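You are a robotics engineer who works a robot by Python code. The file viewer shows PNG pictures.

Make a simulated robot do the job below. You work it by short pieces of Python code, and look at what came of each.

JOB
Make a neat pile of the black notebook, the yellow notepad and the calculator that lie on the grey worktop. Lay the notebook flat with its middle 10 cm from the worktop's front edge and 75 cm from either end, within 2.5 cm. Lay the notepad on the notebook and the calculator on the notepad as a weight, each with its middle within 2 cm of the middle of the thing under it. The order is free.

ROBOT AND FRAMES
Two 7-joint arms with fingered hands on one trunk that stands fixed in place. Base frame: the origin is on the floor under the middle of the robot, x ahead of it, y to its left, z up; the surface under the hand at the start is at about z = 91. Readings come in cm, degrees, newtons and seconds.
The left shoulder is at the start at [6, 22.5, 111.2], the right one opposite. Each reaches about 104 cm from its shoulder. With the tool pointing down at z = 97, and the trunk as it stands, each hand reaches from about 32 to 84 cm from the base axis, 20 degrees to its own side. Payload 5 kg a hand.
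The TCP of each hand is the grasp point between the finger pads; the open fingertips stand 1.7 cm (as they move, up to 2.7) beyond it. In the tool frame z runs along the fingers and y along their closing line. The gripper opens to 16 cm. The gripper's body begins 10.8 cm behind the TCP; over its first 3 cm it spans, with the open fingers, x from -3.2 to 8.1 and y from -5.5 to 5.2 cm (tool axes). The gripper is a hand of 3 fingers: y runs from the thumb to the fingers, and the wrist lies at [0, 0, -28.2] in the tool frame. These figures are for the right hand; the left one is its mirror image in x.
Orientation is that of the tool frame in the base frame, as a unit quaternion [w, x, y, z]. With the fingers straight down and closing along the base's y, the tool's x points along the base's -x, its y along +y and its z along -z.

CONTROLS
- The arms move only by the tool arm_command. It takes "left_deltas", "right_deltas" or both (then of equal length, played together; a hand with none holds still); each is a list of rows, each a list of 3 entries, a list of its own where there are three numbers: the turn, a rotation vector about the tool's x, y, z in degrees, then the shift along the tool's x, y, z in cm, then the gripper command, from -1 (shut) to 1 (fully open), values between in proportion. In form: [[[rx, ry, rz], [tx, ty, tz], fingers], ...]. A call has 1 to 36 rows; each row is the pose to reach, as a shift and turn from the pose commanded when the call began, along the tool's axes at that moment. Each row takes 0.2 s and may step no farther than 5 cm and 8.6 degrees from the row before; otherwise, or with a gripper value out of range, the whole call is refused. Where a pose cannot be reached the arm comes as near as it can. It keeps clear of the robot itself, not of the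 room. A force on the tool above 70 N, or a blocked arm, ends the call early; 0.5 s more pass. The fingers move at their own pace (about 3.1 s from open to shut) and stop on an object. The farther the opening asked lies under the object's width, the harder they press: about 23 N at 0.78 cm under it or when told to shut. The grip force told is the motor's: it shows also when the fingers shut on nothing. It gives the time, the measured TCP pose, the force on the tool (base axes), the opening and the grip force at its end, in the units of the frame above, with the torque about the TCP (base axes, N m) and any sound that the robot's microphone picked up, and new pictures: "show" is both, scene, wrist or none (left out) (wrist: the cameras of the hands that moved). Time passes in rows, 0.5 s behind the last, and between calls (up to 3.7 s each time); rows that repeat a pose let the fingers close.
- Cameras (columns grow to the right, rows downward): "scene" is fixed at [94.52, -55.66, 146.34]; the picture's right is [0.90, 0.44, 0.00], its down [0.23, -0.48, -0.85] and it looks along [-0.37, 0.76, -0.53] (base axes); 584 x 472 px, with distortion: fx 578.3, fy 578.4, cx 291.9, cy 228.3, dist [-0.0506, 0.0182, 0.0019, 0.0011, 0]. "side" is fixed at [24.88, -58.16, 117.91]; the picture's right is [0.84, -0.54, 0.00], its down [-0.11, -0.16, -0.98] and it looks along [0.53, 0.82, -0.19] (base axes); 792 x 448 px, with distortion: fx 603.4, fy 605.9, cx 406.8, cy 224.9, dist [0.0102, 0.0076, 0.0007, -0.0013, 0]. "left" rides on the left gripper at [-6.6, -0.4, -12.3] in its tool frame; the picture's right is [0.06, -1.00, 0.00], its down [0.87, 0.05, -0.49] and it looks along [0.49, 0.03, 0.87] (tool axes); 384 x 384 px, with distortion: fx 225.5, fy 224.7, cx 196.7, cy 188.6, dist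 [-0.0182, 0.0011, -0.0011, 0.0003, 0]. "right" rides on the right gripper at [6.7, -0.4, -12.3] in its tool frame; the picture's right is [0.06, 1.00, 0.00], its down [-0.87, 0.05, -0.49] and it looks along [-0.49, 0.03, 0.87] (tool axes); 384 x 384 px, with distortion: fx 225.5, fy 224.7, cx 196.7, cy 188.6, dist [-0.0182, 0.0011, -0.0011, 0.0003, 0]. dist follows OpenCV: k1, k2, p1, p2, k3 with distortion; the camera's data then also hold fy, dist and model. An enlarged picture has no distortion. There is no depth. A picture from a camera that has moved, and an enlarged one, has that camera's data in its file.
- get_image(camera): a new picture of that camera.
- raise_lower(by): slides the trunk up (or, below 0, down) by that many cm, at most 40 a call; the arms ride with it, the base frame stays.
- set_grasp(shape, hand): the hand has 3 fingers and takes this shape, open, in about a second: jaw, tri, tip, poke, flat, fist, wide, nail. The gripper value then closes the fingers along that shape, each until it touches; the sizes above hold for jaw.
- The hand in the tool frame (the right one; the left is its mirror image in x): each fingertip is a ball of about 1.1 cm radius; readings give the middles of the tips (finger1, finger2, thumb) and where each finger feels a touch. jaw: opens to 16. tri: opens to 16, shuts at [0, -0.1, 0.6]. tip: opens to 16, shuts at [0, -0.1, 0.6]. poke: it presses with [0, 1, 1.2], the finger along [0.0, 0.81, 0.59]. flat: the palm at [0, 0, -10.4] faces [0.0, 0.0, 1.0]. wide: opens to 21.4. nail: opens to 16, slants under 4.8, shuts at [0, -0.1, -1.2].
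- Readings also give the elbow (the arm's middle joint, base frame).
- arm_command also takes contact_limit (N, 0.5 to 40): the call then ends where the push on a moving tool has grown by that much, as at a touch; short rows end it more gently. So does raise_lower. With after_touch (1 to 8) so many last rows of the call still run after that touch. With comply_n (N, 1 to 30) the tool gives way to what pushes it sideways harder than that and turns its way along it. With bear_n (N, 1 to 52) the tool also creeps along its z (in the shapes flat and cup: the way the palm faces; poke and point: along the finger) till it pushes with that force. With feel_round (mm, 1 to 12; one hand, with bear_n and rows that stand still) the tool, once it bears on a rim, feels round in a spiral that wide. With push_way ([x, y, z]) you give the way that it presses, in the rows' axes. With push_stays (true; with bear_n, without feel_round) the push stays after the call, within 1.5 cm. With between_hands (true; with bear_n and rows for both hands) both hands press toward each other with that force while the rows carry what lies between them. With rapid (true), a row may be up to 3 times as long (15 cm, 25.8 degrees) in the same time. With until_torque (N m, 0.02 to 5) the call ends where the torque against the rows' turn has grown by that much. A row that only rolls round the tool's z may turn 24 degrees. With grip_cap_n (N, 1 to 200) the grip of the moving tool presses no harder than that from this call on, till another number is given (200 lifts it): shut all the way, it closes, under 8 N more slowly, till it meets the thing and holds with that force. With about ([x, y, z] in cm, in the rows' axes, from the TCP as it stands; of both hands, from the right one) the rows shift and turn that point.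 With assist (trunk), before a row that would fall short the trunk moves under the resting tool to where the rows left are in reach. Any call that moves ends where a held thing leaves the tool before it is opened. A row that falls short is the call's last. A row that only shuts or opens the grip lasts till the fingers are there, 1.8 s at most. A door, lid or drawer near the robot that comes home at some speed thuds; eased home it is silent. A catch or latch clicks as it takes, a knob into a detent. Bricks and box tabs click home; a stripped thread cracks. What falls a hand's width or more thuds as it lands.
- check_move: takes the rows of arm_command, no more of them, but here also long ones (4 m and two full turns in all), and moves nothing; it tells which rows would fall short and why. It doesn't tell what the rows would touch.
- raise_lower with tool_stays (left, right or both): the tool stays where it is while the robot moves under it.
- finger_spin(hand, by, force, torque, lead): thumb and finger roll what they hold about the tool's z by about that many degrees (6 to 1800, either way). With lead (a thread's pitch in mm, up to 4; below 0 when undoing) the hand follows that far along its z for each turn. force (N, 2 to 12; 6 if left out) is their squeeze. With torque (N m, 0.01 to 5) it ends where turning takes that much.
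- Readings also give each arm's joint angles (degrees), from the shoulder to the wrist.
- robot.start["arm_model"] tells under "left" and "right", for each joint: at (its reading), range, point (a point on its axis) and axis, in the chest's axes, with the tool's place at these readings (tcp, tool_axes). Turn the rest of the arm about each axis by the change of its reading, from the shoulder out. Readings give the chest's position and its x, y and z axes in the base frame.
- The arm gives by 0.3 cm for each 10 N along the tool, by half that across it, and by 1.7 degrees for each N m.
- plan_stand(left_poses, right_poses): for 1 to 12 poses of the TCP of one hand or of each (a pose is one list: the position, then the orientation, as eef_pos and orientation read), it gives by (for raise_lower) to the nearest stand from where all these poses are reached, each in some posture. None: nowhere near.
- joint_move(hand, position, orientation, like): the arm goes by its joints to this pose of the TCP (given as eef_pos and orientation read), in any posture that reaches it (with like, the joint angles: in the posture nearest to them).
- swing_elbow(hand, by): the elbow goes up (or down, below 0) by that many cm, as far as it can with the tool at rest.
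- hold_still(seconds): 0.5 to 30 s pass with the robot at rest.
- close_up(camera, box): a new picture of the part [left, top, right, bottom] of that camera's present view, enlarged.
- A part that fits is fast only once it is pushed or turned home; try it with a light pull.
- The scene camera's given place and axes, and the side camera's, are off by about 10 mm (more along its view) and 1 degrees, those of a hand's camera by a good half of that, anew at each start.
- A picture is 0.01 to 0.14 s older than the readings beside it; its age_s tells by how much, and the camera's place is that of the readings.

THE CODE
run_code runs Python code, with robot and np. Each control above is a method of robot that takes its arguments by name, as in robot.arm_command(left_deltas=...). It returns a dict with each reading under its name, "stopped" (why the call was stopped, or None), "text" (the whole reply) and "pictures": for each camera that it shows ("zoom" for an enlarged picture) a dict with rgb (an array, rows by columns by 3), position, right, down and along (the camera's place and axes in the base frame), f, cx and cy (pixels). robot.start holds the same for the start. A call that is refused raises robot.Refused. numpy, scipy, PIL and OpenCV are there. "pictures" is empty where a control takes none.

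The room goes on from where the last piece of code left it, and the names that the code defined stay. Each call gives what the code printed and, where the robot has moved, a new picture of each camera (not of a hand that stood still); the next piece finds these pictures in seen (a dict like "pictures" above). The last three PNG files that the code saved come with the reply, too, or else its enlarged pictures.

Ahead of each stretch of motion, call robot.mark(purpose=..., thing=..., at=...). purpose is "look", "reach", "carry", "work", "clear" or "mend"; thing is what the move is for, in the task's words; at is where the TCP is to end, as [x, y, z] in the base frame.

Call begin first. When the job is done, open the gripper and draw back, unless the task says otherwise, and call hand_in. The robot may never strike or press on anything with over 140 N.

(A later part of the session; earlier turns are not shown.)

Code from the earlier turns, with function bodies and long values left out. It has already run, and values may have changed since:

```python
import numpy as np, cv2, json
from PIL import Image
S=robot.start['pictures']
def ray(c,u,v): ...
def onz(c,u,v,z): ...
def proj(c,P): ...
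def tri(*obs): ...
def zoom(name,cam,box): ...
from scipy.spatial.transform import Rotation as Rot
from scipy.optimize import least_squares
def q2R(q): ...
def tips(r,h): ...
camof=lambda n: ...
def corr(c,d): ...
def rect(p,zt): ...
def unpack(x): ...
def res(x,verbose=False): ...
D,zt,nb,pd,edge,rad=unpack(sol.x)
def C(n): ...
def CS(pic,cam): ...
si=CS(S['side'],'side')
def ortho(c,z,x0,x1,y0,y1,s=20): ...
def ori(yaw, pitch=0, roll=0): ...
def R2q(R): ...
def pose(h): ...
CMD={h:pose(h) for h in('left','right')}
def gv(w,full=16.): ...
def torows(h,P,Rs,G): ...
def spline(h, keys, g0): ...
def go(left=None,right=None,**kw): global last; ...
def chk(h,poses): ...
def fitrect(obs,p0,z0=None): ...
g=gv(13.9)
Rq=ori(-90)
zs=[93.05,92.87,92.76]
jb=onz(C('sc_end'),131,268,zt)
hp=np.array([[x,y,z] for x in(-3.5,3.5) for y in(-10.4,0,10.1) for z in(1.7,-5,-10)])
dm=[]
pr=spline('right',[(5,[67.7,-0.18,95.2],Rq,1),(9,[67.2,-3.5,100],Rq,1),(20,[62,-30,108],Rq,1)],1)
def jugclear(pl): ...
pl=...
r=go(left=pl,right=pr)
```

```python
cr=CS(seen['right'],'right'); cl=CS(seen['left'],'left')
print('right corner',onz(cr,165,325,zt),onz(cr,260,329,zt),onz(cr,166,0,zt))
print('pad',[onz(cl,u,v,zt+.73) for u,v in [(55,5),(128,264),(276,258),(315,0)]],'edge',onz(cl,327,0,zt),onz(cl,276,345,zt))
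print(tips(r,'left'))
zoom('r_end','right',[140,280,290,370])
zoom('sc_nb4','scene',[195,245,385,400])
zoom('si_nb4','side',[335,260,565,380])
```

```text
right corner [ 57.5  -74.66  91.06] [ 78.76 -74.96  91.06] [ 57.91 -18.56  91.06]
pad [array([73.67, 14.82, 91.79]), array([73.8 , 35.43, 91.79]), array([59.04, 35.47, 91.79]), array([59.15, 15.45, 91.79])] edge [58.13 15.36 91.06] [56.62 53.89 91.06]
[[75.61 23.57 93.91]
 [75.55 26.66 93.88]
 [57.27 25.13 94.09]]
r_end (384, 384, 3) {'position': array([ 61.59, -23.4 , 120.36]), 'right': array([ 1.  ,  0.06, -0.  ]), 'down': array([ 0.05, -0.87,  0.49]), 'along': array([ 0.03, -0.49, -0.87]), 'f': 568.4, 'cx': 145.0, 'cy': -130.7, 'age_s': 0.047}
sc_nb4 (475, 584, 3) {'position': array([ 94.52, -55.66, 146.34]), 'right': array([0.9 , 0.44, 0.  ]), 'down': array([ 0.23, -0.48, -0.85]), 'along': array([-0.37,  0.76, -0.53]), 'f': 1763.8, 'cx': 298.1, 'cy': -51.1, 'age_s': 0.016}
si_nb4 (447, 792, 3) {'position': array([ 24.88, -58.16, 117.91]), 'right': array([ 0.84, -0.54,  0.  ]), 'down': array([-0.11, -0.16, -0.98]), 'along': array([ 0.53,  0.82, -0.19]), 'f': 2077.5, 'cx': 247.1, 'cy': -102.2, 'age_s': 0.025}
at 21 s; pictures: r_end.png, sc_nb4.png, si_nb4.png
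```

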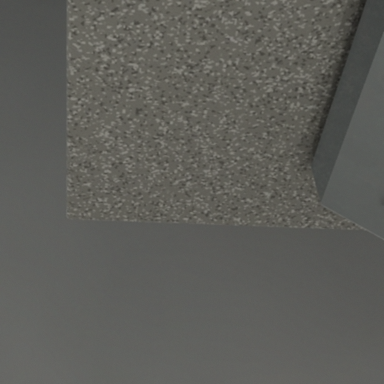

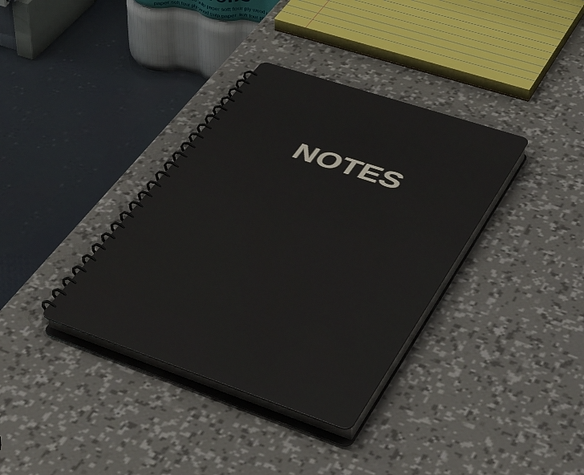

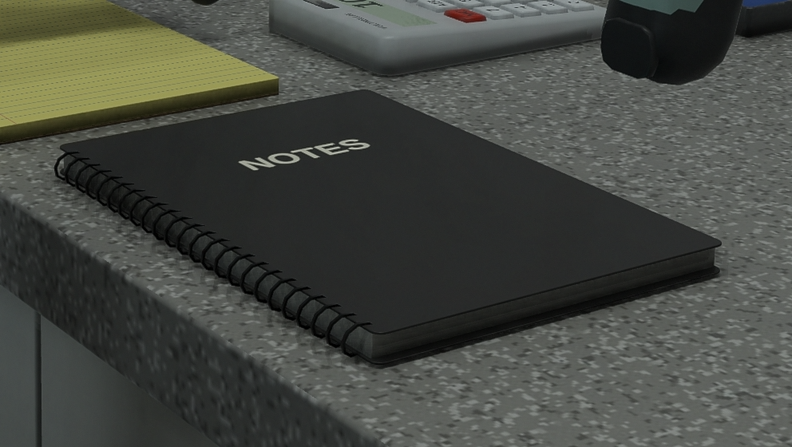

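```python
x,e=fitrect([(C('sc_nb4'),'FR',42,317),(C('sc_nb4'),'RR',352,433),(C('sc_nb4'),'RL',530,138),(C('sc_nb4'),'FL',262,61),(C('si_nb4'),'FL',57,146),(C('si_nb4'),'FR',377,335),(C('si_nb4'),'RR',727,242),(C('si_nb4'),'RL',364,88)],[68,0,0,*nb[3:]])
print('notebook',x,e); nb4=np.r_[x,nb[3:]]
zs=[94.05,93.6,93.2,92.9,92.72,92.6,92.52]
xs=np.linspace(66.35,66.05,len(zs)); rl=np.linspace(-.1,-.6,len(zs))
r=go(left=([[a,25.08,z] for a,z in zip(xs,zs)],[ori(-90,0,q) for q in rl],[1]*len(zs)),contact_limit=2.5)
print(tips(r,'left'))
```

```text
notebook [67.93 -0.18  0.14] [ 0.4   0.92  0.72 -1.    0.15  1.62  0.61  1.73 -1.16  0.6   0.31  0.02
 -1.78  0.98  0.8   1.3 ]
left {'eef_pos': [66.12, 25.12, 92.6], 'orientation': [0.002, 0.707, 0.707, 0.003], 'contact_force': [-0.5, -0.8, -1.0], 'torque': [0.0, -0.03, -0.01], 'finger_gap': 15.96, 'gripper_force': 0.1, 'shape': 'jaw', 'fingertips': [[-1.56, 9.13, 0.62], [1.53, 9.07, 0.66], [0.0, -9.21, 0.47]], 'joint angles': [6.6, 41.2, 11.4, 85.9, -51.5, 68.4, 1.9], 'elbow': [35.41, 34.53, 136.26], "joints allow a turn about the tool's z of": [180.0, -290.0]}
t 22.6 stopped None chest [0.06, 0.01, 111.16]
[[75.25 23.56 92.04]
 [75.19 26.65 92.01]
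 [56.91 25.12 92.06]]
at 23 s; pictures: scene, left, side
```

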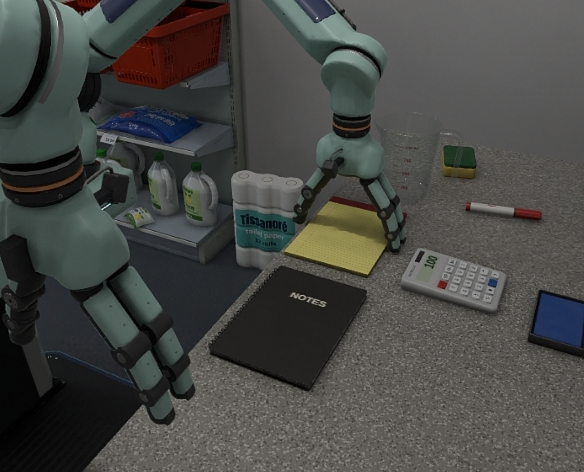

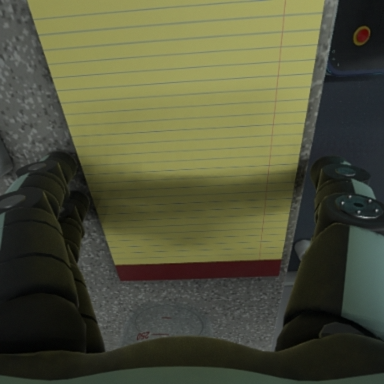

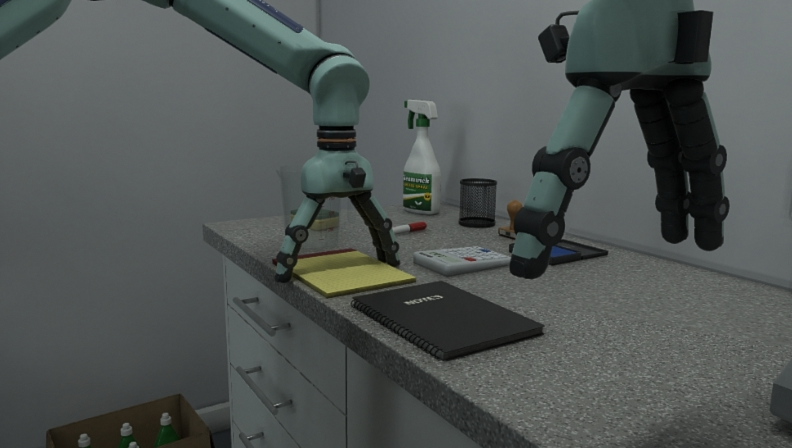

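```python
s=np.array([.12,.35,.62,.87,1.])
xs=66.05-1.55*s; rl=-.6-1.8*s; zs=92.6+9.1*np.sin(np.radians(rl))
P=[[a,25.08,z] for a,z in zip(xs,zs)]; Rs=[ori(-90,0,q) for q in rl]; G=[1]*5
gp=gv(13.6)
for dz,gg in [(.05,gv(15.2)),(.1,gv(14.4)),(.14,gp),(.14,gp),(.14,gp)]:
    P.append([xs[-1],25.08,zs[-1]+dz]); Rs.append(Rs[4]); G.append(gg)
r=go(left=(P,Rs,G),grip_cap_n=15)
print(tips(r,'left'))
```

```text
left {'eef_pos': [64.56, 25.1, 92.28], 'orientation': [0.015, 0.707, 0.706, 0.016], 'contact_force': [1.0, 0.3, 1.0], 'mean force': [1.55, 0.19, 1.29], 'torque': [-0.01, -0.14, -0.01], 'finger_gap': 15.62, 'gripper_force': 15.4, 'shape': 'jaw', 'fingertips': [[-1.47, 8.47, 0.84], [1.47, 8.45, 0.85], [0.0, -8.15, 0.83]], 'touch': [[-1.46, 7.82, 1.15], [1.45, 7.73, 1.12], [0.03, -7.21, 0.41]], 'joint angles': [6.9, 38.3, 11.3, 92.0, -51.5, 62.7, 6.2], 'elbow': [33.62, 34.87, 137.95], "joints allow a turn about the tool's z of": [180.0, -290.0]}
t 25.5 stopped None chest [0.05, 0.01, 111.16]
[[73.06 23.62 91.81]
 [73.04 26.56 91.8 ]
 [56.45 25.11 91.09]]
at 26 s; pictures: scene, left, side
```

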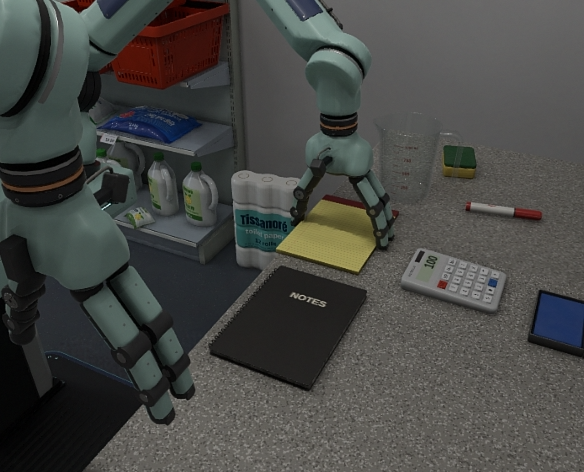

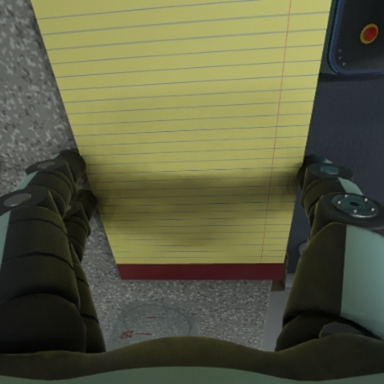

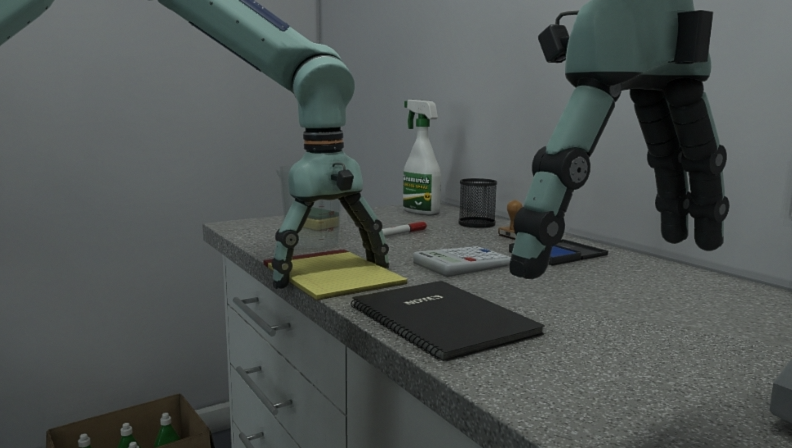

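```python
zoom('sc_p5','scene',[262,175,412,290])
zoom('si_p5','side',[250,225,420,315])
cl=CS(seen['left'],'left')
print('pad',[onz(cl,u,v,zt+.73) for u,v in [(32,0),(120,279),(284,278),(330,0)]])
```

```text
sc_p5 (475, 584, 3) {'position': array([ 94.52, -55.66, 146.34]), 'right': array([0.9 , 0.44, 0.  ]), 'down': array([ 0.23, -0.48, -0.85]), 'along': array([-0.37,  0.76, -0.53]), 'f': 2245.7, 'cx': 116.3, 'cy': 221.3, 'age_s': 0.038}
si_p5 (447, 792, 3) {'position': array([ 24.88, -58.16, 117.91]), 'right': array([ 0.84, -0.54,  0.  ]), 'down': array([-0.11, -0.16, -0.98]), 'along': array([ 0.53,  0.82, -0.19]), 'f': 2815.2, 'cx': 730.3, 'cy': 14.1, 'age_s': 0.046}
pad [array([72.  , 14.82, 91.79]), array([72.22, 35.45, 91.79]), array([57.13, 35.41, 91.79]), array([57.47, 15.82, 91.79])]
at 26 s; pictures: sc_p5.png, si_p5.png
```

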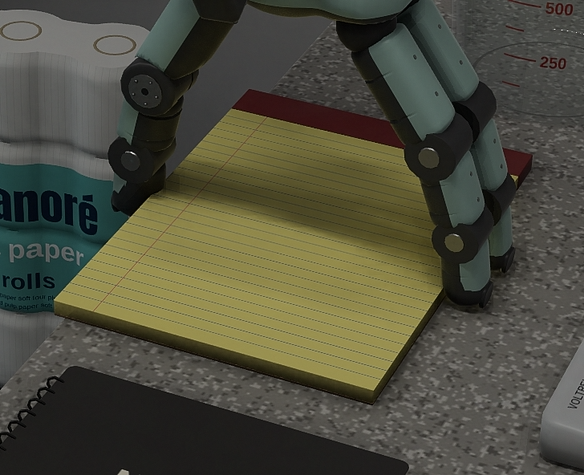

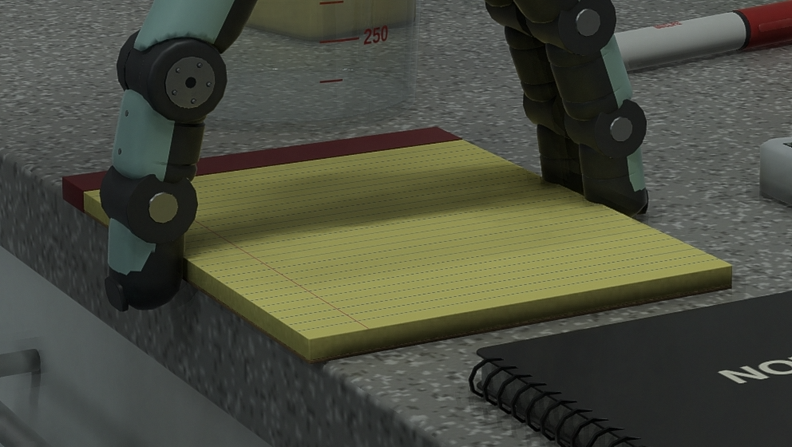

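```python
x,e=fitrect([(C('sc_p5'),'FR',54,302),(C('sc_p5'),'RR',375,390),(C('sc_p5'),'RL',533,154),(C('sc_p5'),'FL',248,89),(C('si_p5'),'FL',62,178),(C('si_p5'),'FR',309,339),(C('si_p5'),'RR',732,267),(C('si_p5'),'RL',437,127)],[65,25,0,*pd[3:]])
print('pad',x,e)
p,R=pose('left'); off=np.r_[x[:2],0]-np.r_[p[:2],0]; print('offset',off)
yaw=-90+(nb4[2]-x[2]); tx=67.5-off[0]; ty=nb4[1]-off[1]; print(yaw,tx,ty)
z0=CMD['left'][0][2]
robot.mark(purpose='carry',thing='yellow notepad',at=[round(tx,1),round(ty,1),93.7])
pl=spline('left',[(5,[64.5,24.8,z0+2.6],ori(-90,0,-2.4),gp),(11,[66.2,12.5,z0+3.8],ori((yaw-90)/2,0,-1.5),gp),(17,[tx,ty+.5,z0+3.4],ori(yaw,0,-.6),gp),(20,[tx,ty,z0+2.5],ori(yaw,0,-.4),gp)],gp)
r=go(left=pl); print(tips(r,'left'))
```

```text
pad [64.84 25.12 -0.15] [ 0.06 -0.94 -0.36  0.74 -1.02  1.54  0.77  1.12  0.53 -0.1  -0.23 -0.4
  0.34 -2.41 -1.11  0.46]
offset [0.28 0.02 0.  ]
-89.70732500139262 67.22412980530831 -0.2012452346637064
left max step 2.68 0.2
left {'eef_pos': [67.32, -0.17, 94.95], 'orientation': [0.006, 0.707, 0.707, 0.002], 'contact_force': [-0.5, -0.2, -1.7], 'torque': [0.02, 0.03, 0.03], 'finger_gap': 14.69, 'gripper_force': 14.8, 'shape': 'jaw', 'fingertips': [[-1.46, 8.36, 0.69], [1.46, 8.33, 0.68], [0.0, -8.17, 0.64]], 'touch': [[-1.51, 7.57, 0.68], [1.56, 7.49, 0.68], [-0.01, -7.3, 0.41]], 'joint angles': [-15.8, 54.5, 12.4, 70.9, -53.5, 78.8, 16.8], 'elbow': [39.45, 19.52, 133.56], "joints allow a turn about the tool's z of": [190.0, -260.0]}
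t 30.0 stopped None chest [0.01, 0.03, 111.25]
[[75.69 -1.63 94.36]
 [75.66  1.29 94.36]
 [59.16 -0.17 94.22]]
at 30 s; pictures: scene, left, side
```

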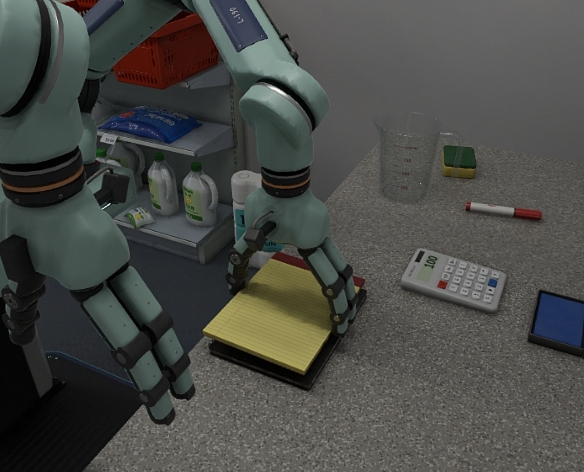

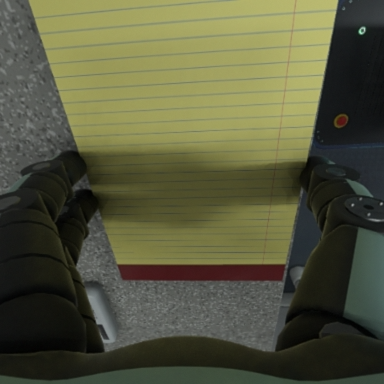

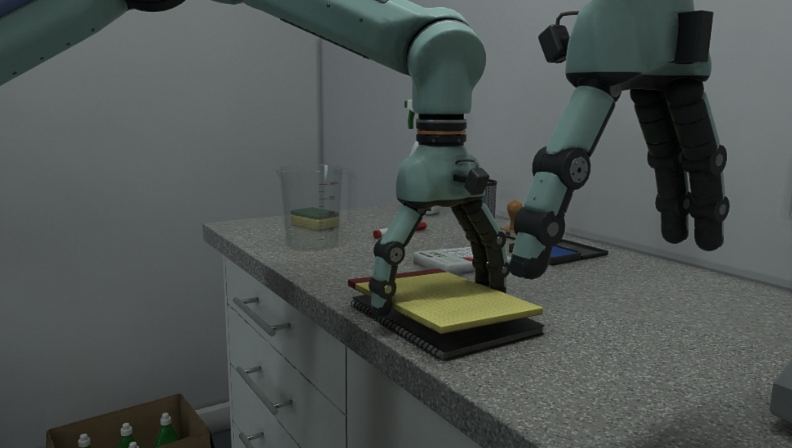

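```python
zoom('sc_p6','scene',[195,245,385,400])
zoom('si_p6','side',[335,255,565,375])
```

```text
sc_p6 (475, 584, 3) {'position': array([ 94.52, -55.66, 146.34]), 'right': array([0.9 , 0.44, 0.  ]), 'down': array([ 0.23, -0.48, -0.85]), 'along': array([-0.37,  0.76, -0.53]), 'f': 1763.8, 'cx': 298.1, 'cy': -51.1, 'age_s': 0.043}
si_p6 (447, 792, 3) {'position': array([ 24.88, -58.16, 117.91]), 'right': array([ 0.84, -0.54,  0.  ]), 'down': array([-0.11, -0.16, -0.98]), 'along': array([ 0.53,  0.82, -0.19]), 'f': 2077.5, 'cx': 247.1, 'cy': -85.2, 'age_s': 0.018}
at 30 s; pictures: sc_p6.png, si_p6.png
```

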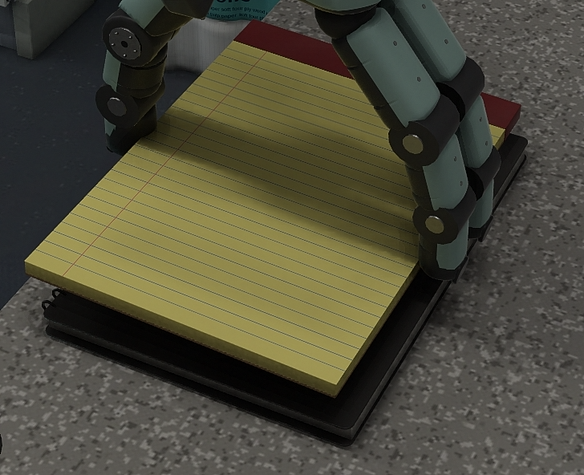

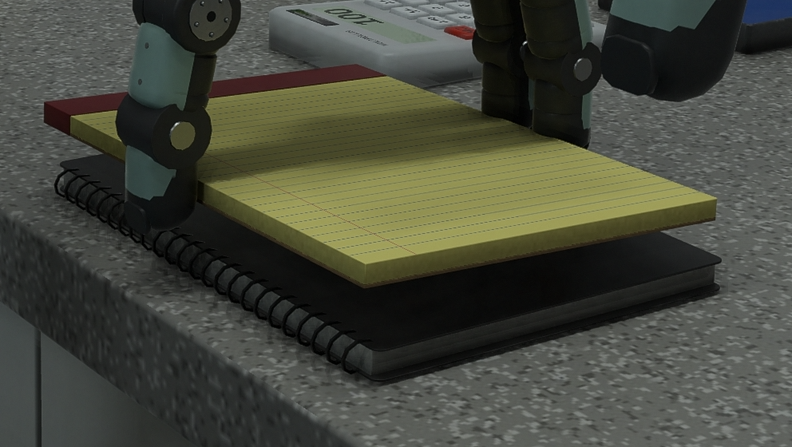

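```python
obs=[(C('sc_p6'),'FR',24,263),(C('sc_p6'),'RR',336,386),(C('sc_p6'),'RL',521,104),(C('sc_p6'),'FL',251,18),(C('si_p6'),'FL',44,102),(C('si_p6'),'FR',364,263),(C('si_p6'),'RR',716,198),(C('si_p6'),'RL',358,64)]
L={'FR':[-1,-1],'RR':[1,-1],'RL':[1,1],'FL':[-1,1]}
def cor6(x,k): return x[:3]+Rot.from_rotvec(np.radians(x[3:])).apply([L[k][0]*7.39,L[k][1]*10.5,0])
s=least_squares(lambda x:np.concatenate([proj(c,cor6(x,k))[0]-[u,v] for c,k,u,v in obs]),[67.5,0,94.5,0,0,0])
print(s.x,s.fun); print({k:cor6(s.x,k) for k in L}); print('notebook top',zt+nb[5])
```

```text
[67.32 -0.26 94.63 -1.07  2.34 -0.16] [-0.77 -0.78  0.44  0.19 -0.02  1.06  1.41  1.25 -1.   -0.88 -0.49  0.51
  1.95 -0.04 -1.78 -0.73]
{'FR': array([ 59.92, -10.74,  95.13]), 'RR': array([ 74.68, -10.78,  94.52]), 'RL': array([74.73, 10.21, 94.13]), 'FL': array([59.97, 10.26, 94.73])}
notebook top 92.12406487763118
at 30 s; pictures: none, as the robot has not moved
```

```python
p0,Rr=CMD['left']
dz=np.array([.4,.8,1.1,1.3,1.45,1.58]); f=np.minimum(1,np.arange(1,7)/3)
P=[p0+[.15*a,0.03*a,-d] for d,a in zip(dz,f)]; Rs=[Rot.from_rotvec(np.radians([.9*a,0,.2*a])).as_matrix()@Rr for a in f]
r=go(left=(P,Rs,[gp]*6),contact_limit=2.0); print(tips(r,'left'))
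```

```text
left {'eef_pos': [67.37, -0.2, 93.8], 'orientation': [-0.002, 0.704, 0.71, 0.009], 'contact_force': [-0.3, -0.4, -1.1], 'torque': [0.01, -0.03, 0.01], 'finger_gap': 14.76, 'gripper_force': 15.1, 'shape': 'jaw', 'fingertips': [[-1.46, 8.4, 0.69], [1.51, 8.35, 0.66], [0.0, -8.21, 0.73]], 'touch': [[-1.57, 7.54, 0.8], [1.48, 7.59, 0.82], [0.0, -7.36, 0.42]], 'joint angles': [-16.3, 55.8, 11.5, 70.6, -54.0, 78.3, 18.0], 'elbow': [39.54, 18.87, 133.12], "joints allow a turn about the tool's z of": [190.0, -260.0]}
t 31.6 stopped stopped in row 6 (left hand): the force on the tool changed by as much as was asked; the commanded pose now lies on the row's line, as far along as the tool got chest [-0.01, 0.03, 111.25]
[[75.79 -1.58 93.17]
 [75.71  1.39 93.25]
 [59.17 -0.26 92.99]]
at 32 s; pictures: scene, left, side
```

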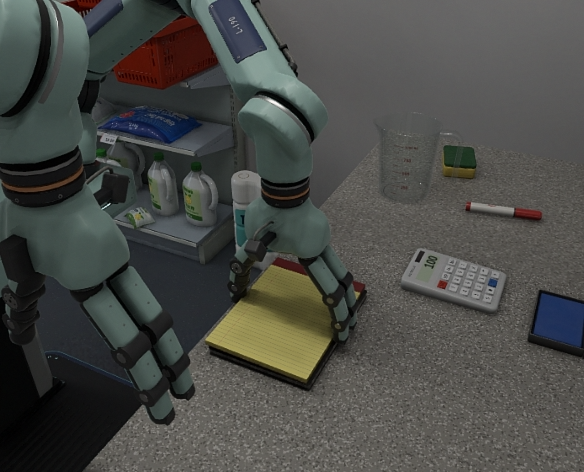

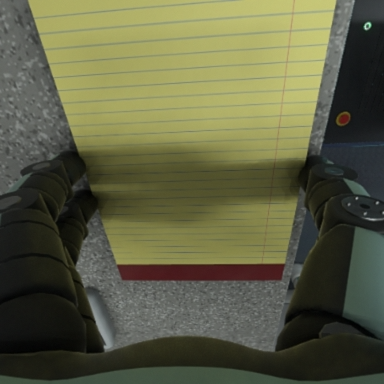

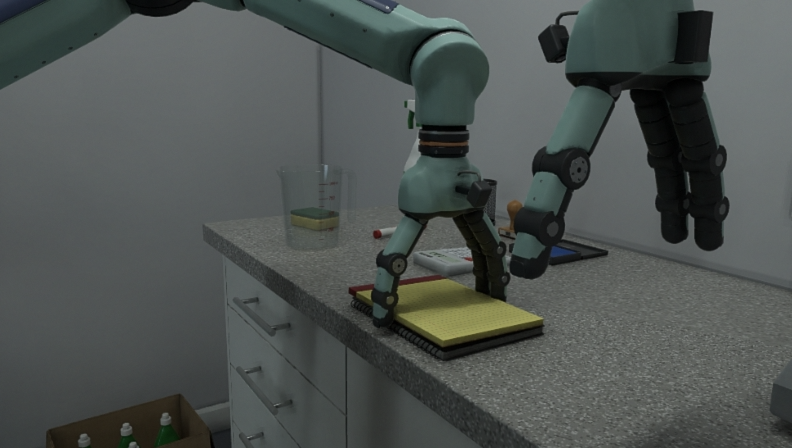

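```python
p0,Rr=CMD['left']
robot.mark(purpose='clear',thing='yellow notepad',at=[67.4,-0.2,96.5])
r=go(left=([p0]*3,[Rr]*3,[gv(15.0),gv(15.5),1]))
assert r['left_gripper_force']<3
Rc=ori(0,10,-1.0)
robot.mark(purpose='reach',thing='calculator',at=[84.6,19.05,93.6])
pl=spline('left',[(4,p0+[0,0,2.6],Rr,1),(12,[75.5,9.5,100.5],ori(-48,4,-.7),gv(14)),(20,[84.0,18.7,98.3],ori(-3,9.6,-1),gv(12.2)),(23,[84.5,19.05,96.6],Rc,gv(12.2))],1)
r=go(left=pl); print(tips(r,'left'))
```

```text
left {'eef_pos': [67.38, -0.2, 93.77], 'orientation': [-0.002, 0.704, 0.71, 0.009], 'contact_force': [0.3, 0.2, -0.6], 'mean force': [-0.01, 0.17, -0.31], 'torque': [0.01, -0.01, -0.04], 'finger_gap': 16.0, 'gripper_force': 0.1, 'shape': 'jaw', 'fingertips': [[-1.46, 9.05, 0.74], [1.52, 9.09, 0.72], [0.02, -9.11, 0.51]], 'joint angles': [-16.3, 55.8, 11.5, 70.5, -54.0, 78.4, 17.9], 'elbow': [39.54, 18.87, 133.12], "joints allow a turn about the tool's z of": [190.0, -260.0]}
t 33.2 stopped None chest [-0.01, 0.03, 111.25]
left max step 2.15 7.01
left {'eef_pos': [84.51, 18.92, 96.49], 'orientation': [0.086, 0.0, 0.996, 0.007], 'contact_force': [0.1, -0.2, -1.0], 'torque': [0.02, -0.02, -0.02], 'finger_gap': 12.14, 'gripper_force': 0.1, 'shape': 'jaw', 'fingertips': [[-1.52, 7.24, 0.59], [1.53, 7.17, 0.56], [-0.06, -7.27, 0.51]], 'joint angles': [-7.5, 67.3, -5.2, 30.7, -43.3, 88.8, 71.5], 'elbow': [44.26, 22.38, 124.1], "joints allow a turn about the tool's z of": [240.0, -100.0]}
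t 38.4 stopped None chest [0.0, 0.02, 111.25]
[[86.1  26.17 96.27]
 [83.09 26.1  95.78]
 [84.67 11.66 95.9 ]]
at 38 s; pictures: scene, left, side
```

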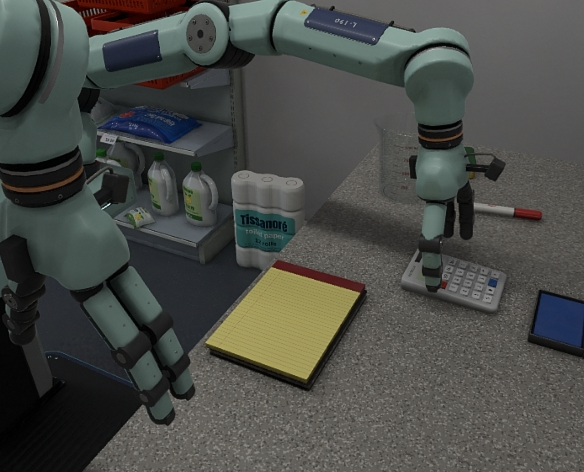

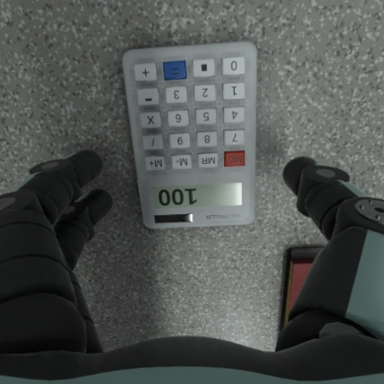

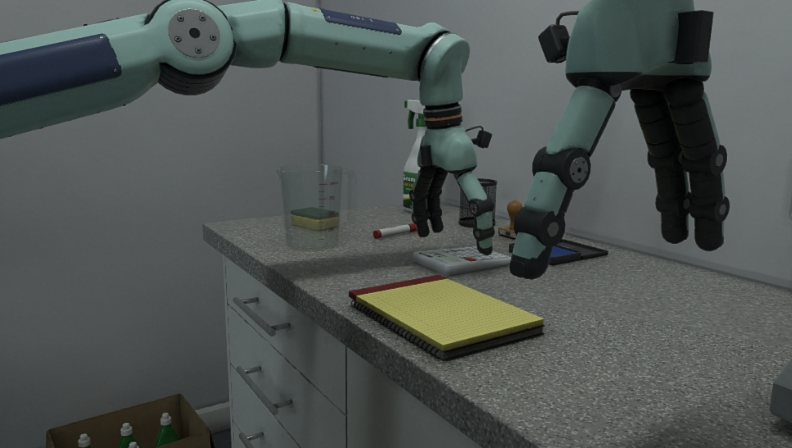

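```python
cl=CS(seen['left'],'left')
print('calc keys',onz(cl,234,158,92.89),onz(cl,175,70,92.52),onz(cl,146,72,92.56),onz(cl,234,66,92.55))
print('sides',onz(cl,132,140,92.3),onz(cl,256,140,92.3))
zoom('sc_p7','scene',[195,245,385,400])
zoom('si_p7','side',[335,255,565,375])
```

```text
calc keys [85.39 16.05 92.89] [92.   20.23 92.52] [91.99 22.34 92.56] [92.01 15.99 92.55]
sides [87.17 24.17 92.3 ] [86.64 14.22 92.3 ]
sc_p7 (475, 584, 3) {'position': array([ 94.52, -55.66, 146.34]), 'right': array([0.9 , 0.44, 0.  ]), 'down': array([ 0.23, -0.48, -0.85]), 'along': array([-0.37,  0.76, -0.53]), 'f': 1763.8, 'cx': 298.1, 'cy': -51.1, 'age_s': 0.021}
si_p7 (447, 792, 3) {'position': array([ 24.88, -58.16, 117.91]), 'right': array([ 0.84, -0.54,  0.  ]), 'down': array([-0.11, -0.16, -0.98]), 'along': array([ 0.53,  0.82, -0.19]), 'f': 2077.5, 'cx': 247.1, 'cy': -85.2, 'age_s': 0.029}
at 38 s; pictures: sc_p7.png, si_p7.png
```

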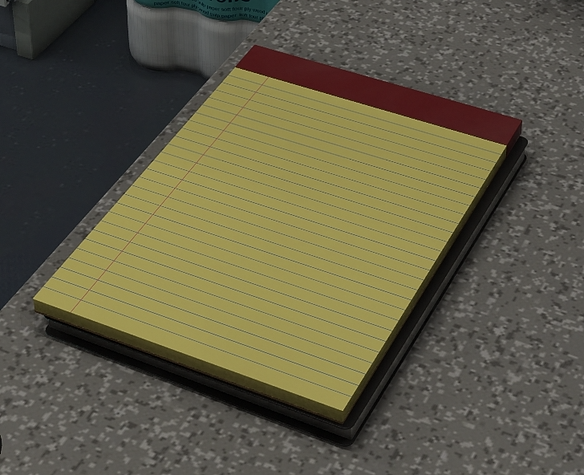

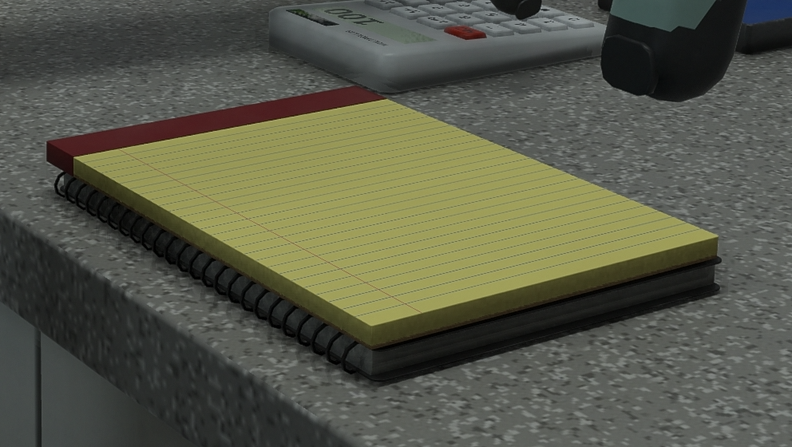

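```python
obs=[(C('sc_p7'),'FR',33,298),(C('sc_p7'),'RR',344,411),(C('sc_p7'),'RL',522,120),(C('sc_p7'),'FL',254,45),(C('si_p7'),'FL',47,141),(C('si_p7'),'FR',372,326),(C('si_p7'),'RR',718,237),(C('si_p7'),'RL',360,85)]
s=least_squares(lambda x:np.concatenate([proj(c,cor6(x,k))[0]-[u,v] for c,k,u,v in obs]),[67.5,0,93,0,0,0]); pad7=s.x
print('pad',pad7,np.abs(s.fun).max())
gc=gv(8.9)
pl=spline('left',[(7,[84.75,19.15,93.02],Rc,gv(11.4))],gv(12.2))
r=go(left=pl,contact_limit=4); print(tips(r,'left'))
if r['stopped'] is None:
    p0,Rr=CMD['left']
    r=go(left=([p0]*3,[Rr]*3,[gc]*3),grip_cap_n=15); print(tips(r,'left'))
```

```text
pad [67.54 -0.23 93.12  0.12  0.02  0.28] 2.8424031390867412
left max step 0.76 0.0
left {'eef_pos': [84.68, 19.23, 92.95], 'orientation': [0.085, 0.0, 0.996, 0.007], 'contact_force': [0.4, -0.6, 0.6], 'torque': [0.07, -0.01, -0.01], 'finger_gap': 11.39, 'gripper_force': 0.1, 'shape': 'jaw', 'fingertips': [[-1.44, 6.8, 0.62], [1.5, 6.83, 0.76], [-0.02, -6.87, 0.46]], 'touch': [None, [2.08, 7.19, 1.74], None], 'joint angles': [-6.6, 68.6, -4.9, 33.0, -42.1, 84.0, 73.9], 'elbow': [44.26, 22.33, 123.1], "joints allow a turn about the tool's z of": [250.0, -100.0]}
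t 40.7 stopped stopped in row 7 (left hand): the force on the tool changed by as much as was asked; the commanded pose now lies on the row's line, as far along as the tool got chest [-0.01, 0.03, 111.25]
[[86.2  26.04 92.68]
 [83.32 26.07 92.04]
 [84.79 12.37 92.4 ]]
at 41 s; pictures: scene, left, side
```

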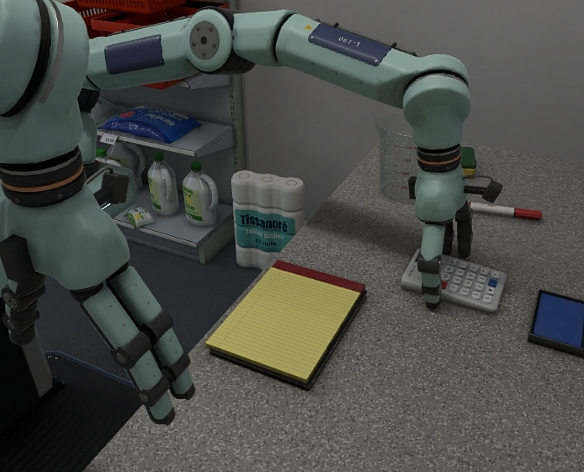

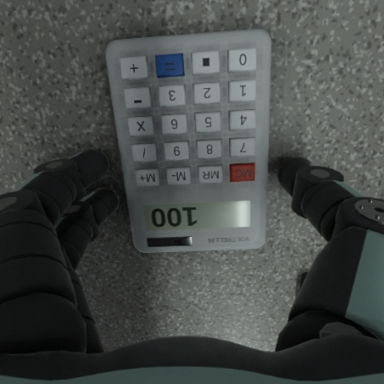

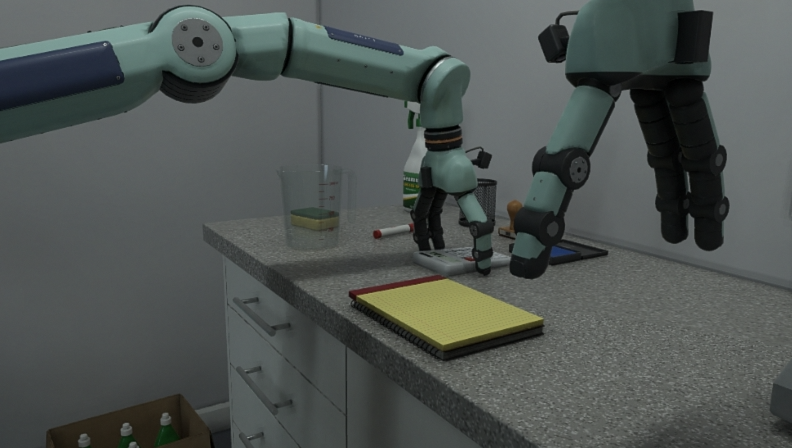

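```python
p0,Rr=CMD['left']
r=go(left=([p0+[0,0,.08]]*4,[Rr]*4,[gc]*4),grip_cap_n=15); print(tips(r,'left'))
```

```text
left {'eef_pos': [84.72, 19.17, 93.17], 'orientation': [0.086, -0.001, 0.996, 0.007], 'contact_force': [0.3, 0.1, 0.0], 'mean force': [-0.11, -0.27, 0.2], 'torque': [0.05, -0.02, 0.0], 'finger_gap': 9.27, 'gripper_force': 11.1, 'shape': 'jaw', 'fingertips': [[-1.45, 5.55, 0.63], [1.49, 5.62, 0.52], [0.03, -6.17, 0.49]], 'touch': [[-1.54, 4.81, 0.96], [1.5, 4.82, 0.59], [0.01, -5.16, 0.55]], 'joint angles': [-6.6, 68.5, -4.9, 33.1, -42.1, 84.0, 73.9], 'elbow': [44.26, 22.33, 123.1], "joints allow a turn about the tool's z of": [250.0, -100.0]}
t 42.7 stopped None chest [0.0, 0.04, 111.25]
[[86.24 24.73 92.87]
 [83.32 24.8  92.48]
 [84.79 13.01 92.6 ]]
at 43 s; pictures: scene, left, side
```

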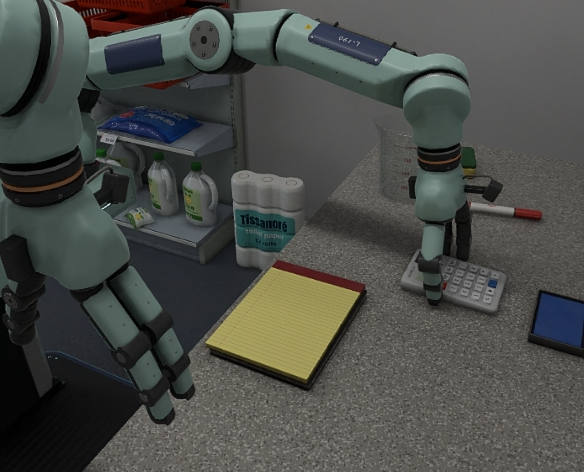

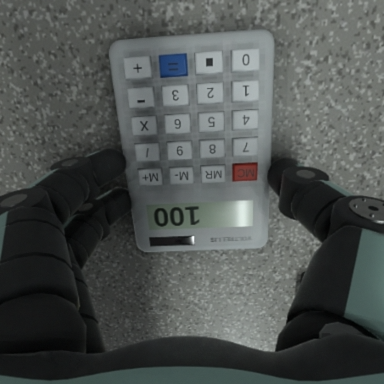

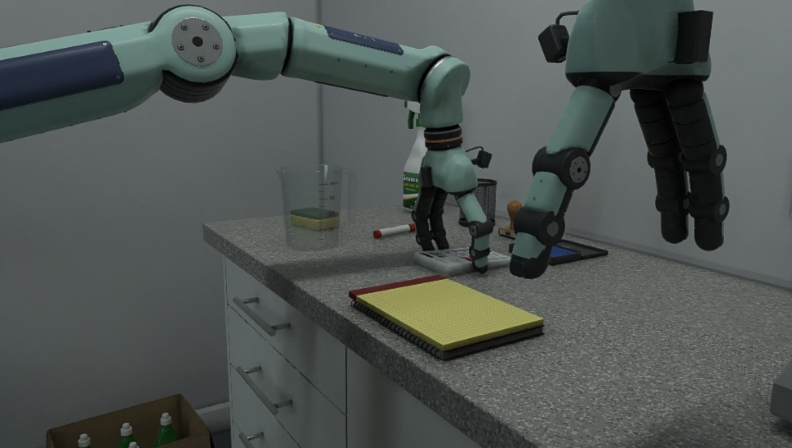

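```python
p0,Rr=CMD['left']
Rz=lambda a:Rot.from_euler('z',a,degrees=True).as_matrix()
robot.mark(purpose='carry',thing='calculator',at=[67.8,1.4,95.2])
pl=spline('left',[(4,p0+[-.3,-.1,2.6],Rr,gc),(12,[77,11,99],Rz(-44)@Rr,gc),(20,[68.2,1.8,97.8],Rz(-87)@Rr,gc),(23,[67.8,1.4,96.3],Rz(-89.8)@Rr,gc)],gc)
r=go(left=pl); print(tips(r,'left'))
zoom('sc_p8','scene',[195,245,385,400])
zoom('si_p8','side',[335,245,565,365])
```

```text
left max step 2.01 7.3
left {'eef_pos': [67.95, 1.31, 96.47], 'orientation': [0.067, 0.7, 0.709, -0.054], 'contact_force': [0.3, 0.0, 0.0], 'torque': [0.0, -0.01, 0.01], 'finger_gap': 8.9, 'gripper_force': 0.0, 'shape': 'jaw', 'fingertips': [[-1.48, 5.4, 0.59], [1.55, 5.55, 0.66], [0.02, -5.73, 0.63]], 'joint angles': [-9.1, 50.4, 15.6, 74.5, -45.3, 71.9, 13.2], 'elbow': [39.03, 24.22, 134.65], "joints allow a turn about the tool's z of": [190.0, -260.0]}
t 48.2 stopped stopped in row 23 (left hand): the held thing left the tool; the commanded pose is now the measured one chest [0.0, 0.03, 111.23]
[[73.38 -0.17 96.23]
 [73.49  2.8  95.65]
 [62.23  1.14 95.75]]
sc_p8 (475, 584, 3) {'position': array([ 94.52, -55.66, 146.34]), 'right': array([0.9 , 0.44, 0.  ]), 'down': array([ 0.23, -0.48, -0.85]), 'along': array([-0.37,  0.76, -0.53]), 'f': 1763.8, 'cx': 298.1, 'cy': -51.1, 'age_s': 0.042}
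si_p8 (447, 792, 3) {'position': array([ 24.88, -58.16, 117.91]), 'right': array([ 0.84, -0.54,  0.  ]), 'down': array([-0.11, -0.16, -0.98]), 'along': array([ 0.53,  0.82, -0.19]), 'f': 2077.5, 'cx': 247.1, 'cy': -51.0, 'age_s': 0.017}
at 48 s; pictures: scene, left, side, sc_p8.png, si_p8.png
```

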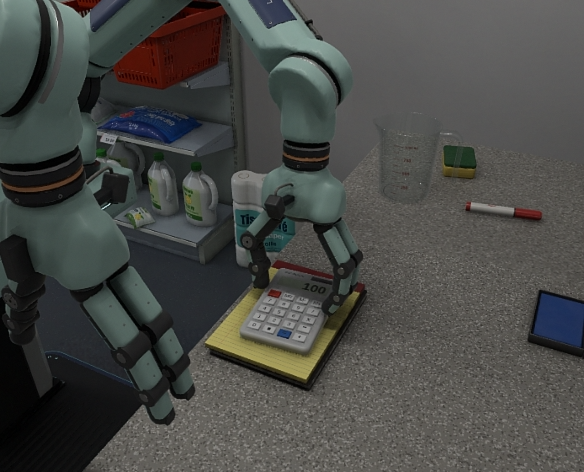

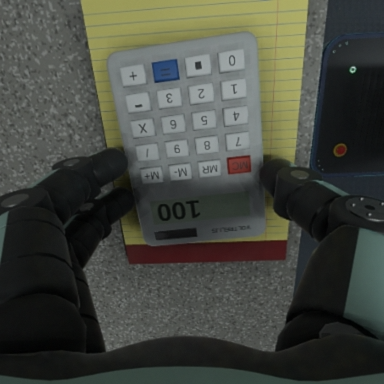

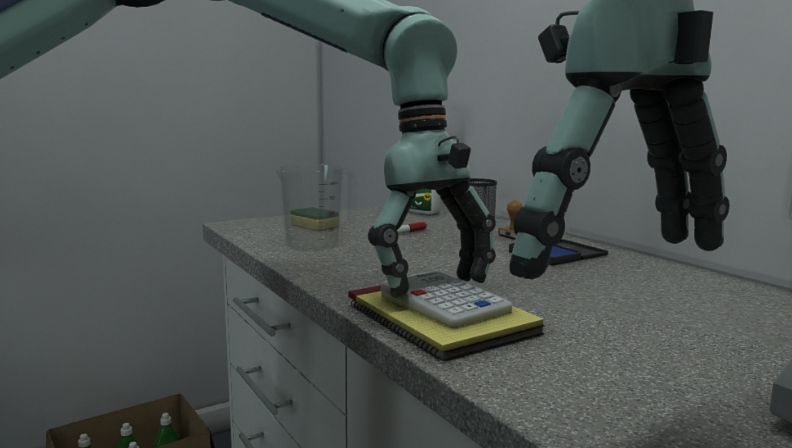

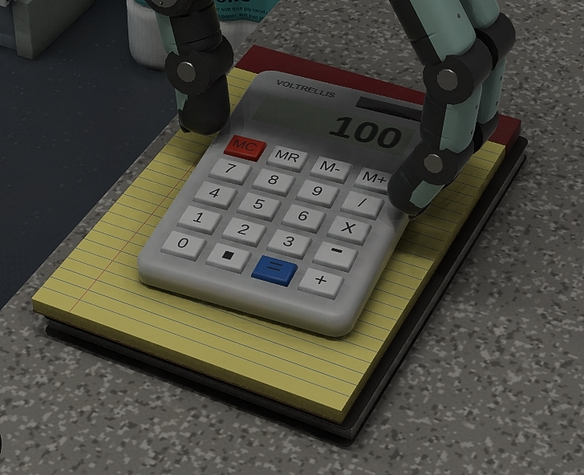

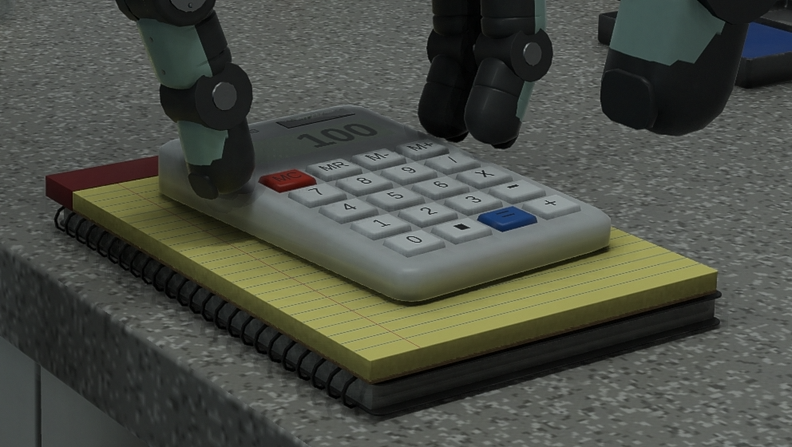

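```python
print(r['text'][:400]); print([l for l in r['text'].split('\n') if 'sound' in l.lower() or 'heard' in l.lower()])
K0={'MC':[85.11,15.82,92.89],'=':[91.9,20.17,92.52],'+':[91.89,22.28,92.56],'0':[91.93,15.83,92.55]}
c0=np.array([86.33,19.06,zt])
def calcfit(obs):
    def f(x):
        return np.concatenate([proj(c,x[:3]+Rz(x[3])@(np.array(K0[k])-c0))[0]-[u,v] for c,k,u,v in obs])
    s=least_squares(f,[67.5,0,93,-90]); return s.x,s.fun
x,e=calcfit([(C('sc_p8'),'MC',245,147),(C('sc_p8'),'=',274,267),(C('sc_p8'),'+',320,279),(C('sc_p8'),'0',183,243),(C('si_p8'),'MC',288,177),(C('si_p8'),'=',507,215),(C('si_p8'),'+',551,203),(C('si_p8'),'0',414,239)])
print(x,e,'offset from pad',x[:2]-pad7[:2])
Image.fromarray(ortho(CS(seen['left'],'left'),93.9,56,80,-13,13,30)).save('o1.png')
```

```text
t: 48.2
left_eef_pos: [67.95, 1.31, 96.47]
left_orientation: [0.067, 0.7, 0.709, -0.054]
left_contact_force: [0.3, 0.0, 0.0]
left_torque: [0.0, -0.01, 0.01]
left_finger_gap: 8.9
left_gripper_force: 0.0
left_shape: jaw
left_fingertips: [[-1.48, 5.4, 0.59], [1.55, 5.55, 0.66], [0.02, -5.73, 0.63]]
left_joint angles: [-9.1, 50.4, 15.6, 74.5, -45.3, 71.9, 13.2]
left_elbow: [39.03, 24.22, 134.65]
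right
[]
[ 67.98  -0.48  93.19 -85.9 ] [-0.12 -0.8   0.59  2.24  0.6   2.16 -0.64  0.59 -1.58 -0.57  0.37 -0.55
 -0.01 -1.05 -1.03 -0.55] offset from pad [ 0.45 -0.25]
at 48 s; pictures: o1.png
```

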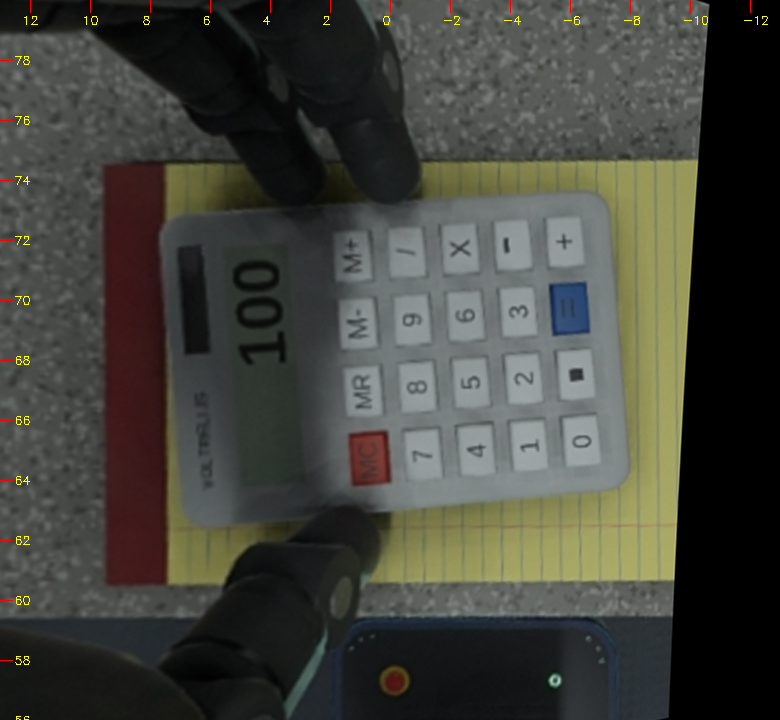

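```python
p0,Rr=CMD['left']
robot.mark(purpose='clear',thing='calculator',at=[62,22,111])
pl=spline('left',[(5,p0+[0,0.3,4],Rr,gv(12)),(15,[62,22,111],ori(-90),1)],gc)
print(jugclear(pl))
r=go(left=pl)
zoom('sc_p9','scene',[195,245,385,400])
zoom('si_p9','side',[335,245,565,365])
Image.fromarray(np.vstack([ortho(CS(S['scene'],'scene'),zt,54,108,-25,78,8),ortho(CS(robot.get_image(camera='scene')['pictures']['scene'],'scene'),zt,54,108,-25,78,8)])).save('o1.png')
```

```text
left max step 3.42 1.47
12.685789996140906
left {'eef_pos': [62.09, 22.06, 110.97], 'orientation': [0.002, 0.706, 0.708, -0.001], 'contact_force': [0.6, 0.3, -0.4], 'torque': [0.02, -0.01, -0.03], 'finger_gap': 15.86, 'gripper_force': 0.1, 'shape': 'jaw', 'fingertips': [[-1.44, 9.04, 0.55], [1.51, 9.05, 0.52], [-0.03, -9.1, 0.4]], 'joint angles': [-4.0, 28.0, 9.1, 80.8, -51.7, 92.0, -8.5], 'elbow': [27.99, 32.11, 143.8], "joints allow a turn about the tool's z of": [170.0, -190.0]}
t 51.7 stopped None chest [-0.01, 0.04, 111.23]
sc_p9 (475, 584, 3) {'position': array([ 94.52, -55.66, 146.34]), 'right': array([0.9 , 0.44, 0.  ]), 'down': array([ 0.23, -0.48, -0.85]), 'along': array([-0.37,  0.76, -0.53]), 'f': 1763.8, 'cx': 298.1, 'cy': -51.1, 'age_s': 0.032}
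si_p9 (447, 792, 3) {'position': array([ 24.88, -58.16, 117.91]), 'right': array([ 0.84, -0.54,  0.  ]), 'down': array([-0.11, -0.16, -0.98]), 'along': array([ 0.53,  0.82, -0.19]), 'f': 2077.5, 'cx': 247.1, 'cy': -51.0, 'age_s': 0.041}
at 52 s; pictures: scene, left, side, sc_p9.png, si_p9.png, o1.png
```

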